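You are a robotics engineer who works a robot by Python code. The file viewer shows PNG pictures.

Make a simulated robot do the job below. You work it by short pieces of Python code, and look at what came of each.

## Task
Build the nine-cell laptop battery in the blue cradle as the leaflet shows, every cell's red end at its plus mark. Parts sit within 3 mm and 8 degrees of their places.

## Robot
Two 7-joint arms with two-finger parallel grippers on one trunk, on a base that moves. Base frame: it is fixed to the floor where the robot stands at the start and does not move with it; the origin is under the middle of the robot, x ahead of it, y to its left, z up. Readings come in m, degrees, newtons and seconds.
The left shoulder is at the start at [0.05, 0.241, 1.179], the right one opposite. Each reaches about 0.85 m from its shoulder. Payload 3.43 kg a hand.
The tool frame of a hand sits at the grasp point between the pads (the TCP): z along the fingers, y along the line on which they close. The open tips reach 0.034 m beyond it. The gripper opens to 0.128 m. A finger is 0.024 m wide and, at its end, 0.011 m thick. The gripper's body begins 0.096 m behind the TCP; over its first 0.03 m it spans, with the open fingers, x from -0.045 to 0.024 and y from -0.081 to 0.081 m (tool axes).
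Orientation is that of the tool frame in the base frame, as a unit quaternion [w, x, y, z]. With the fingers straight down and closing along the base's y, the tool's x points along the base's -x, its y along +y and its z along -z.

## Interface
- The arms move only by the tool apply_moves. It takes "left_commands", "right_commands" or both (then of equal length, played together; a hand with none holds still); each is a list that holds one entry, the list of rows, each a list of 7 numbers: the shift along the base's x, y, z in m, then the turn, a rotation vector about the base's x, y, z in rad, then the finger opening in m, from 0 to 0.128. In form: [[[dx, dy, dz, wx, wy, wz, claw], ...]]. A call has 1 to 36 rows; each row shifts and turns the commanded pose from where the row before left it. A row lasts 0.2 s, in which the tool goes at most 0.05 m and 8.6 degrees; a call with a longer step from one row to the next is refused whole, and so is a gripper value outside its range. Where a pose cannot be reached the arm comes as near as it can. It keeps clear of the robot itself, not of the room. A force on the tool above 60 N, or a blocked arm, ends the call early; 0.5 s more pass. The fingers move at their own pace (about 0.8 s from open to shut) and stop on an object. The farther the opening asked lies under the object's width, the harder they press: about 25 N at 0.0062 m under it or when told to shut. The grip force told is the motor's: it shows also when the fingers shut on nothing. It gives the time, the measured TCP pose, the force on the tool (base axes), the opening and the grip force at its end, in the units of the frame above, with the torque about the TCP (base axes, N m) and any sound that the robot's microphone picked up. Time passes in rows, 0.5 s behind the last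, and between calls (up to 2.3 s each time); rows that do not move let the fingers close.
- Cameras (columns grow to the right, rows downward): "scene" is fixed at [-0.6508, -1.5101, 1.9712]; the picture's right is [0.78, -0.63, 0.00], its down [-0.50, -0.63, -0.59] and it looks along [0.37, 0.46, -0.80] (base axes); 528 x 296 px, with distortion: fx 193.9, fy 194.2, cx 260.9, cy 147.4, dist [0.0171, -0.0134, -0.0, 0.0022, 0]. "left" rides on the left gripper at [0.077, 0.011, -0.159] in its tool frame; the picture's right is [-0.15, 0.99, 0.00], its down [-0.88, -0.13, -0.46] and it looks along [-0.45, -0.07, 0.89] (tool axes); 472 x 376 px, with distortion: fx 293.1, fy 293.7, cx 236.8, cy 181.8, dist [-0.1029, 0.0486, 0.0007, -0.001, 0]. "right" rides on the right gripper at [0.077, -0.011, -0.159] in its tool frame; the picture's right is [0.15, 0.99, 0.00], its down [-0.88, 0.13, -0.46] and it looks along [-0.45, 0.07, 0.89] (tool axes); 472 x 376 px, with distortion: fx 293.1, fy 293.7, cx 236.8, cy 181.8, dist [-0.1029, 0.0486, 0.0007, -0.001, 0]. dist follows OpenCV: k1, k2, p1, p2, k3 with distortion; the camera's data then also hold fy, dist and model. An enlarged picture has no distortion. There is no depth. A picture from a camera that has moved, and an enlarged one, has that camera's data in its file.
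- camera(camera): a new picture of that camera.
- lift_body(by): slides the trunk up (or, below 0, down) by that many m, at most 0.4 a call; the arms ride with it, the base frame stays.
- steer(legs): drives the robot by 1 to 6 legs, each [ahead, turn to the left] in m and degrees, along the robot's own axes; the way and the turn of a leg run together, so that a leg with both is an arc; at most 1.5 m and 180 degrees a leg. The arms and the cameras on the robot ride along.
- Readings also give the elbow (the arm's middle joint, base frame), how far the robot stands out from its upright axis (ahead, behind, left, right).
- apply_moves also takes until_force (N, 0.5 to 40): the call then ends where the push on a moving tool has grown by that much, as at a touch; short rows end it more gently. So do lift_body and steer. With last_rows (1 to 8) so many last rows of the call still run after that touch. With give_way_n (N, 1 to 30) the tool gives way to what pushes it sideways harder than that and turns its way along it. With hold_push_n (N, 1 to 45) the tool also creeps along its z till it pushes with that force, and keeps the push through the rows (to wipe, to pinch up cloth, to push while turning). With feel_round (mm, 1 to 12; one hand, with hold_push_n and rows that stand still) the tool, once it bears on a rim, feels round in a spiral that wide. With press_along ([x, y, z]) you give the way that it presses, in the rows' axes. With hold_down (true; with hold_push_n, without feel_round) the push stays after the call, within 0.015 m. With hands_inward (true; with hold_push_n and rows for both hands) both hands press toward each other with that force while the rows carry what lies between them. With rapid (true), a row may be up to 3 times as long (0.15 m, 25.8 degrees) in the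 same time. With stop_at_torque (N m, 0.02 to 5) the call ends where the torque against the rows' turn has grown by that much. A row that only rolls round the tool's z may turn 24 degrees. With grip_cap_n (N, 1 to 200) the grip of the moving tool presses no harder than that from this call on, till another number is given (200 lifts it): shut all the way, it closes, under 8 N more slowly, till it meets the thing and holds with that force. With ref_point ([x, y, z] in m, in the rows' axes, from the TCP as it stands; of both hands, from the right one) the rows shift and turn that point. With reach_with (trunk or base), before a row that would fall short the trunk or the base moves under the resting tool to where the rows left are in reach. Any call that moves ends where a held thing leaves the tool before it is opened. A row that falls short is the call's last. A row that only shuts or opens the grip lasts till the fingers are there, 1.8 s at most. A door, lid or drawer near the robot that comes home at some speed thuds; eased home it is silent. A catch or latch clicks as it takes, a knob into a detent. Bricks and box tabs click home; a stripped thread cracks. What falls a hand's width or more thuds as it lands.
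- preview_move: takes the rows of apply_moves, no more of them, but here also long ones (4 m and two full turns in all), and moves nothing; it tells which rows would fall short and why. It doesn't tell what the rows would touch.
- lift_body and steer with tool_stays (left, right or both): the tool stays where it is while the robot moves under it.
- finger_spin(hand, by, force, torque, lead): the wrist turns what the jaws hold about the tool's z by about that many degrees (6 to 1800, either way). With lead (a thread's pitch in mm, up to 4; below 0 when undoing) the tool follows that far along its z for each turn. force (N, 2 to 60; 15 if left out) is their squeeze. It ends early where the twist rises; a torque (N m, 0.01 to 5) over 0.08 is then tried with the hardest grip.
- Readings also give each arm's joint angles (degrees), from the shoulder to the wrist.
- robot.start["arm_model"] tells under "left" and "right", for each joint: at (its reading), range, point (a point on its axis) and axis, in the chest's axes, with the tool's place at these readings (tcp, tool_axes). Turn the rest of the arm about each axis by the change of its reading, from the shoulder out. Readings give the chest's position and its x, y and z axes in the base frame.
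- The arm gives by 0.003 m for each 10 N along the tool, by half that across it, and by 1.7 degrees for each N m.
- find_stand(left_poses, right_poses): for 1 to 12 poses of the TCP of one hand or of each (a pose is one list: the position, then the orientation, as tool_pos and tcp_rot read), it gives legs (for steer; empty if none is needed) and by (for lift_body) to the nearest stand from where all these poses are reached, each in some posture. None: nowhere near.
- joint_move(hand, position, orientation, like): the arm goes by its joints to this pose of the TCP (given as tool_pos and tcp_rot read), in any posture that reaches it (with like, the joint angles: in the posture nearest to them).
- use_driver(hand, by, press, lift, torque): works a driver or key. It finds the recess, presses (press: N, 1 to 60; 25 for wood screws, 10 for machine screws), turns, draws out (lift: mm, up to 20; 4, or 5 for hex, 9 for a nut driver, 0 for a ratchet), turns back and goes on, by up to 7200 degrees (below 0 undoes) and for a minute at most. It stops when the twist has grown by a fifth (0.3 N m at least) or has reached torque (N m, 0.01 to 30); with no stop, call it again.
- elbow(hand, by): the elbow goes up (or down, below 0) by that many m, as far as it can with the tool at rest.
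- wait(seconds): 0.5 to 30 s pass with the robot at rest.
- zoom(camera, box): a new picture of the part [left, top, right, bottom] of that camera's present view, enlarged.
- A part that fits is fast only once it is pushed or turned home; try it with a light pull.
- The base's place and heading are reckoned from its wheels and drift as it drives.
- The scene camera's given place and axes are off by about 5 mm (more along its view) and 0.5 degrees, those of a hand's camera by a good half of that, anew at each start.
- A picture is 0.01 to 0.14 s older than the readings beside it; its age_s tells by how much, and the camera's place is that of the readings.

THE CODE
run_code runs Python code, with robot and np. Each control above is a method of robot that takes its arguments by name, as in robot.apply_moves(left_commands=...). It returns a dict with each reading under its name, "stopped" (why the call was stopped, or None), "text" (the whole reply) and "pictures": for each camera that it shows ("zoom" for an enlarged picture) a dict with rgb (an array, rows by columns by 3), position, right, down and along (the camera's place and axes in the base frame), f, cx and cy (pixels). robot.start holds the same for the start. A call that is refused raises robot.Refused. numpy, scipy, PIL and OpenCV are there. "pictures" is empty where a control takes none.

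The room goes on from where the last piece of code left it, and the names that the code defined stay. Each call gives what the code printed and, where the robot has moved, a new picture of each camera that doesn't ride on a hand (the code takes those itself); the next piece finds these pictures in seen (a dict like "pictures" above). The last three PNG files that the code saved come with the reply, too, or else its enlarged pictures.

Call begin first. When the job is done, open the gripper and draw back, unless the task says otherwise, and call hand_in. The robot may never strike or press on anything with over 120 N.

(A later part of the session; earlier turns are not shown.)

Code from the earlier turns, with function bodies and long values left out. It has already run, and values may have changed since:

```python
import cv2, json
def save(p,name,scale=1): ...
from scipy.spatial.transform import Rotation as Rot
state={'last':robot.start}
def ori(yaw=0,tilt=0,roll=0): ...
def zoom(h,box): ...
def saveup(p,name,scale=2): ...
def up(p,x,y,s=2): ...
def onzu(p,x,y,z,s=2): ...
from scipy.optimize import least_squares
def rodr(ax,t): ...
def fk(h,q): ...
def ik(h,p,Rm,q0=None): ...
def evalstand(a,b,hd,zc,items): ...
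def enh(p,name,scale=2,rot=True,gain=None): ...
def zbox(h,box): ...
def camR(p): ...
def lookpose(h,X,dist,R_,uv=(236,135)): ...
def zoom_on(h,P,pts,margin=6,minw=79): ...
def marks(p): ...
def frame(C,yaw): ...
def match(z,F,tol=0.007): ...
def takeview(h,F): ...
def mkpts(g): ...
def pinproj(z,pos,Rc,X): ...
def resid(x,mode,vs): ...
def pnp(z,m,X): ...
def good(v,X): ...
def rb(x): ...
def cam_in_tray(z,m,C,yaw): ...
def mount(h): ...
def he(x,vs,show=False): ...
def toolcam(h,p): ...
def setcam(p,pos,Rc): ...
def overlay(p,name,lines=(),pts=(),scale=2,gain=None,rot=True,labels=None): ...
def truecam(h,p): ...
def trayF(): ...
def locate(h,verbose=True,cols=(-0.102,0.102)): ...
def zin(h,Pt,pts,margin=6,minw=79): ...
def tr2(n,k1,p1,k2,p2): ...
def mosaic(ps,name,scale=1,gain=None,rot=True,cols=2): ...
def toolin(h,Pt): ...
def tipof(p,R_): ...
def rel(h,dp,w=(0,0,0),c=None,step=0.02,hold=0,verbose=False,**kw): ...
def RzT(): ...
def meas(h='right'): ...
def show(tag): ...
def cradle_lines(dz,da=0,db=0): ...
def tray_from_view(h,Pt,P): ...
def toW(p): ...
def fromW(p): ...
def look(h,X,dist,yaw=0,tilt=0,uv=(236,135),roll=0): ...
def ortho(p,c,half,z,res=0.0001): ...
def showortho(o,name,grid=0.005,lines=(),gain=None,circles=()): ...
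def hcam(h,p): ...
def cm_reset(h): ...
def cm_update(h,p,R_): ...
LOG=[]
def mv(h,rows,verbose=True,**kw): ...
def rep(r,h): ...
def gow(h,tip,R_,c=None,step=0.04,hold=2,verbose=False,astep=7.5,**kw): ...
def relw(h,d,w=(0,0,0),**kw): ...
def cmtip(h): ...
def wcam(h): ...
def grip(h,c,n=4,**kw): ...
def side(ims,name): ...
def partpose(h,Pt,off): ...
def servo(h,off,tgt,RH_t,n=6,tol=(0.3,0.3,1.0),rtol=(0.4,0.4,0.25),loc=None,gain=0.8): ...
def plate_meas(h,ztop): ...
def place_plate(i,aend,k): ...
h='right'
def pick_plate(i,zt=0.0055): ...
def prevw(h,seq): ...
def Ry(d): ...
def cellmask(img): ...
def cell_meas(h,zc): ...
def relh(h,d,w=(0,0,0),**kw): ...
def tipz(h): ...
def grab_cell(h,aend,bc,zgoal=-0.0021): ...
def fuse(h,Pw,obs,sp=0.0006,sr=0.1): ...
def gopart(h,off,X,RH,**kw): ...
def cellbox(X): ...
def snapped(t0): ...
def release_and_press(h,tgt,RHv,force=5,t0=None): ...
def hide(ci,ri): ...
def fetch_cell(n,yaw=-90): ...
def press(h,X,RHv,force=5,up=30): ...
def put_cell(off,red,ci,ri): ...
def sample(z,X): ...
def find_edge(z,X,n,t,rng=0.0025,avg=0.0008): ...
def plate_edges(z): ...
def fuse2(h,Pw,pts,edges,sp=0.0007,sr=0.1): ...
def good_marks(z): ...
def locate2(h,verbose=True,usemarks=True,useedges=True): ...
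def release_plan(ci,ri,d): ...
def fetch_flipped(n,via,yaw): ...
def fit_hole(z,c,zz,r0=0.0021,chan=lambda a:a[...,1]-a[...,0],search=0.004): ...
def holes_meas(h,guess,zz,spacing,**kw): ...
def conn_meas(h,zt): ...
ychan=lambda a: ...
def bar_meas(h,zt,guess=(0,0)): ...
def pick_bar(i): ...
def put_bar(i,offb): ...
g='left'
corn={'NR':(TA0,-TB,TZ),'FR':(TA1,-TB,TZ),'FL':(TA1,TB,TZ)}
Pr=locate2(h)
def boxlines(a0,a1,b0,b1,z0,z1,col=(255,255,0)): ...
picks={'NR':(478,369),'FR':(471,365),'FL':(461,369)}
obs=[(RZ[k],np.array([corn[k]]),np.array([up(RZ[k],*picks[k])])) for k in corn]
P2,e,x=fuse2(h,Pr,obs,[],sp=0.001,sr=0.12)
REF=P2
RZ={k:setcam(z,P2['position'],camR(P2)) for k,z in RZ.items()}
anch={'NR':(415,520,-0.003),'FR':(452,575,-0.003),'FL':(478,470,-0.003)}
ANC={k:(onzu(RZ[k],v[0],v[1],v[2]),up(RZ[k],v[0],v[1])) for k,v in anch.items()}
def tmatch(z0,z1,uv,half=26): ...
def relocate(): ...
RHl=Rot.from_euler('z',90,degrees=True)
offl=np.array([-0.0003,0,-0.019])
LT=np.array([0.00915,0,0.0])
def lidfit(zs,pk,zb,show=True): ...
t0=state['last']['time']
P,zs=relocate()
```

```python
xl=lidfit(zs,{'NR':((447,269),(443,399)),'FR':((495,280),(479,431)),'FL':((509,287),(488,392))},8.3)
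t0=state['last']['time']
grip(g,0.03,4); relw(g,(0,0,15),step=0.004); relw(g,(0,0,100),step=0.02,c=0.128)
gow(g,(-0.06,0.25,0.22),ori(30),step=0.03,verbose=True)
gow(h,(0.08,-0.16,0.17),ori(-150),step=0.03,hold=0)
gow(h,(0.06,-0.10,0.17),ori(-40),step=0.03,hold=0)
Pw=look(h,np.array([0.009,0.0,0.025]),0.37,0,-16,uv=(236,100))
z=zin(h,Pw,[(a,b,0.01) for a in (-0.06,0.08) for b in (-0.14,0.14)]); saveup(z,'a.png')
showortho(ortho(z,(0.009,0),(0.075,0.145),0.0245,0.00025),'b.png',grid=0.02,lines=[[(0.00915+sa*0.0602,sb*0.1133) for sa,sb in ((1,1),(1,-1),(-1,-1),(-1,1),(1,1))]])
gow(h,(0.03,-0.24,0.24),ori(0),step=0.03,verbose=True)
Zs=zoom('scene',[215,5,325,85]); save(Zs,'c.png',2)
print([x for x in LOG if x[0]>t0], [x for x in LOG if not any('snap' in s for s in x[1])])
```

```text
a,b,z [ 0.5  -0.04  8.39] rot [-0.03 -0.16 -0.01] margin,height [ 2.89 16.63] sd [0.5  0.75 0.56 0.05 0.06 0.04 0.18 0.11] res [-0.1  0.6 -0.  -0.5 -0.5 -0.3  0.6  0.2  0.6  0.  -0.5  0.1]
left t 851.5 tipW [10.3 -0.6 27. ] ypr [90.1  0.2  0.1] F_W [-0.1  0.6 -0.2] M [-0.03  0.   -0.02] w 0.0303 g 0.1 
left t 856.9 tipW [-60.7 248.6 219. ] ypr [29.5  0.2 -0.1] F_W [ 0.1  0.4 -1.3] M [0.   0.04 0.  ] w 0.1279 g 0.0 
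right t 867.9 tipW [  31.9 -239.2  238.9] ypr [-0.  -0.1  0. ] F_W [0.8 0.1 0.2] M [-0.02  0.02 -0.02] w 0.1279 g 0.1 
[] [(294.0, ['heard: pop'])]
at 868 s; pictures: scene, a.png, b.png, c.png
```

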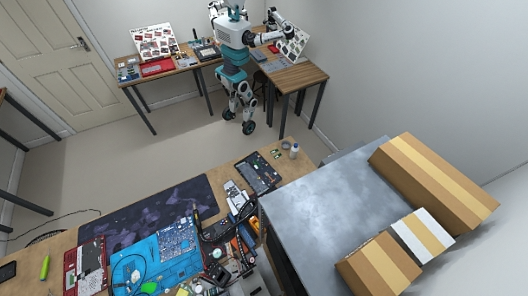

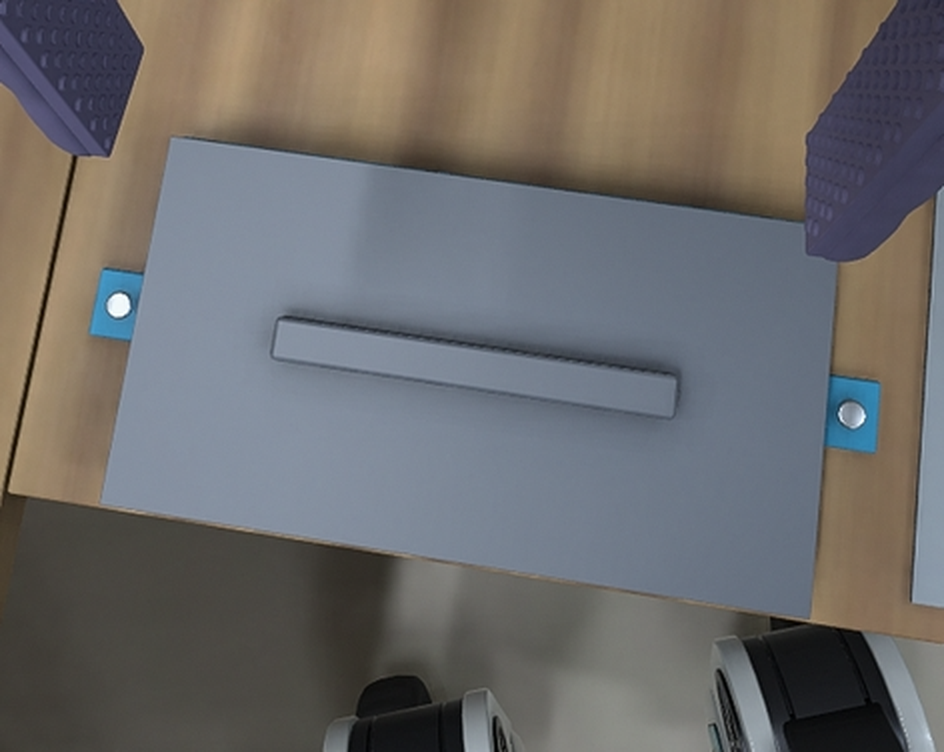

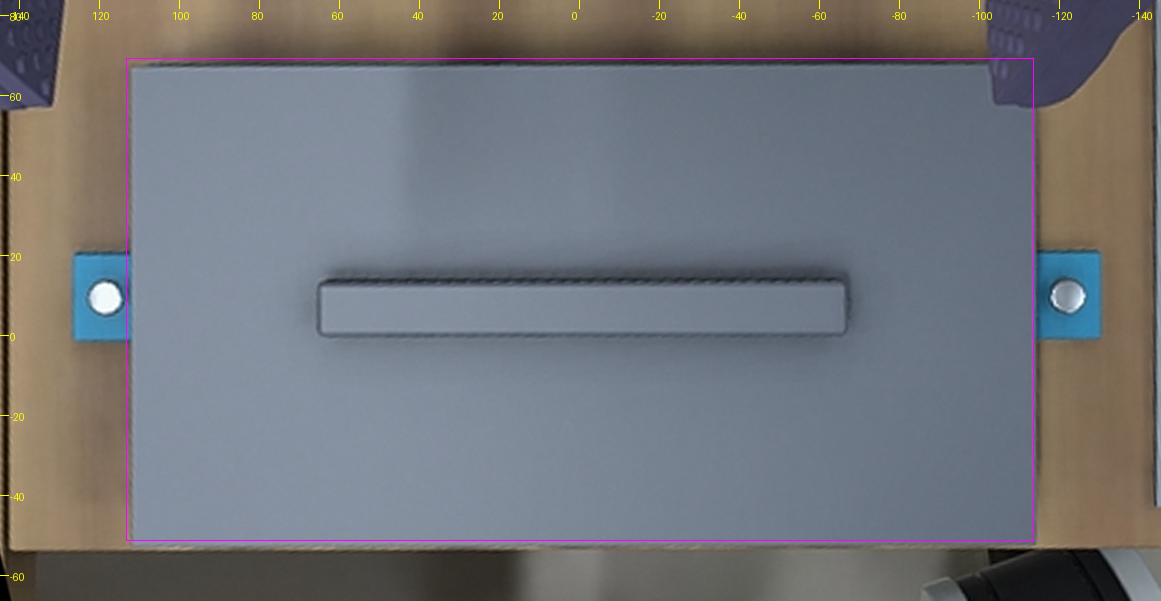

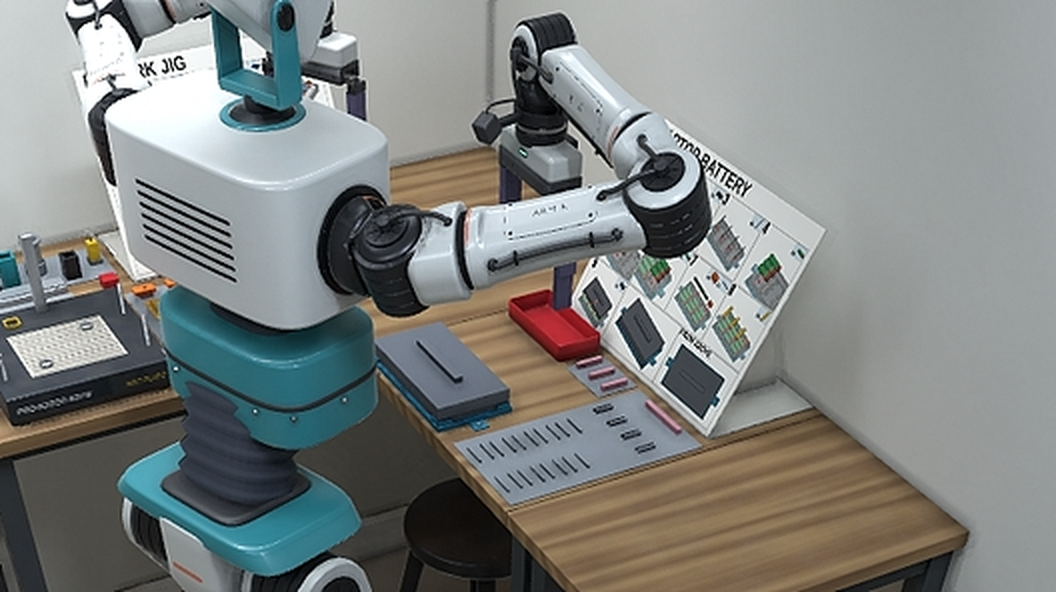

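Request:
hand_in()

```text
Handed in.
```

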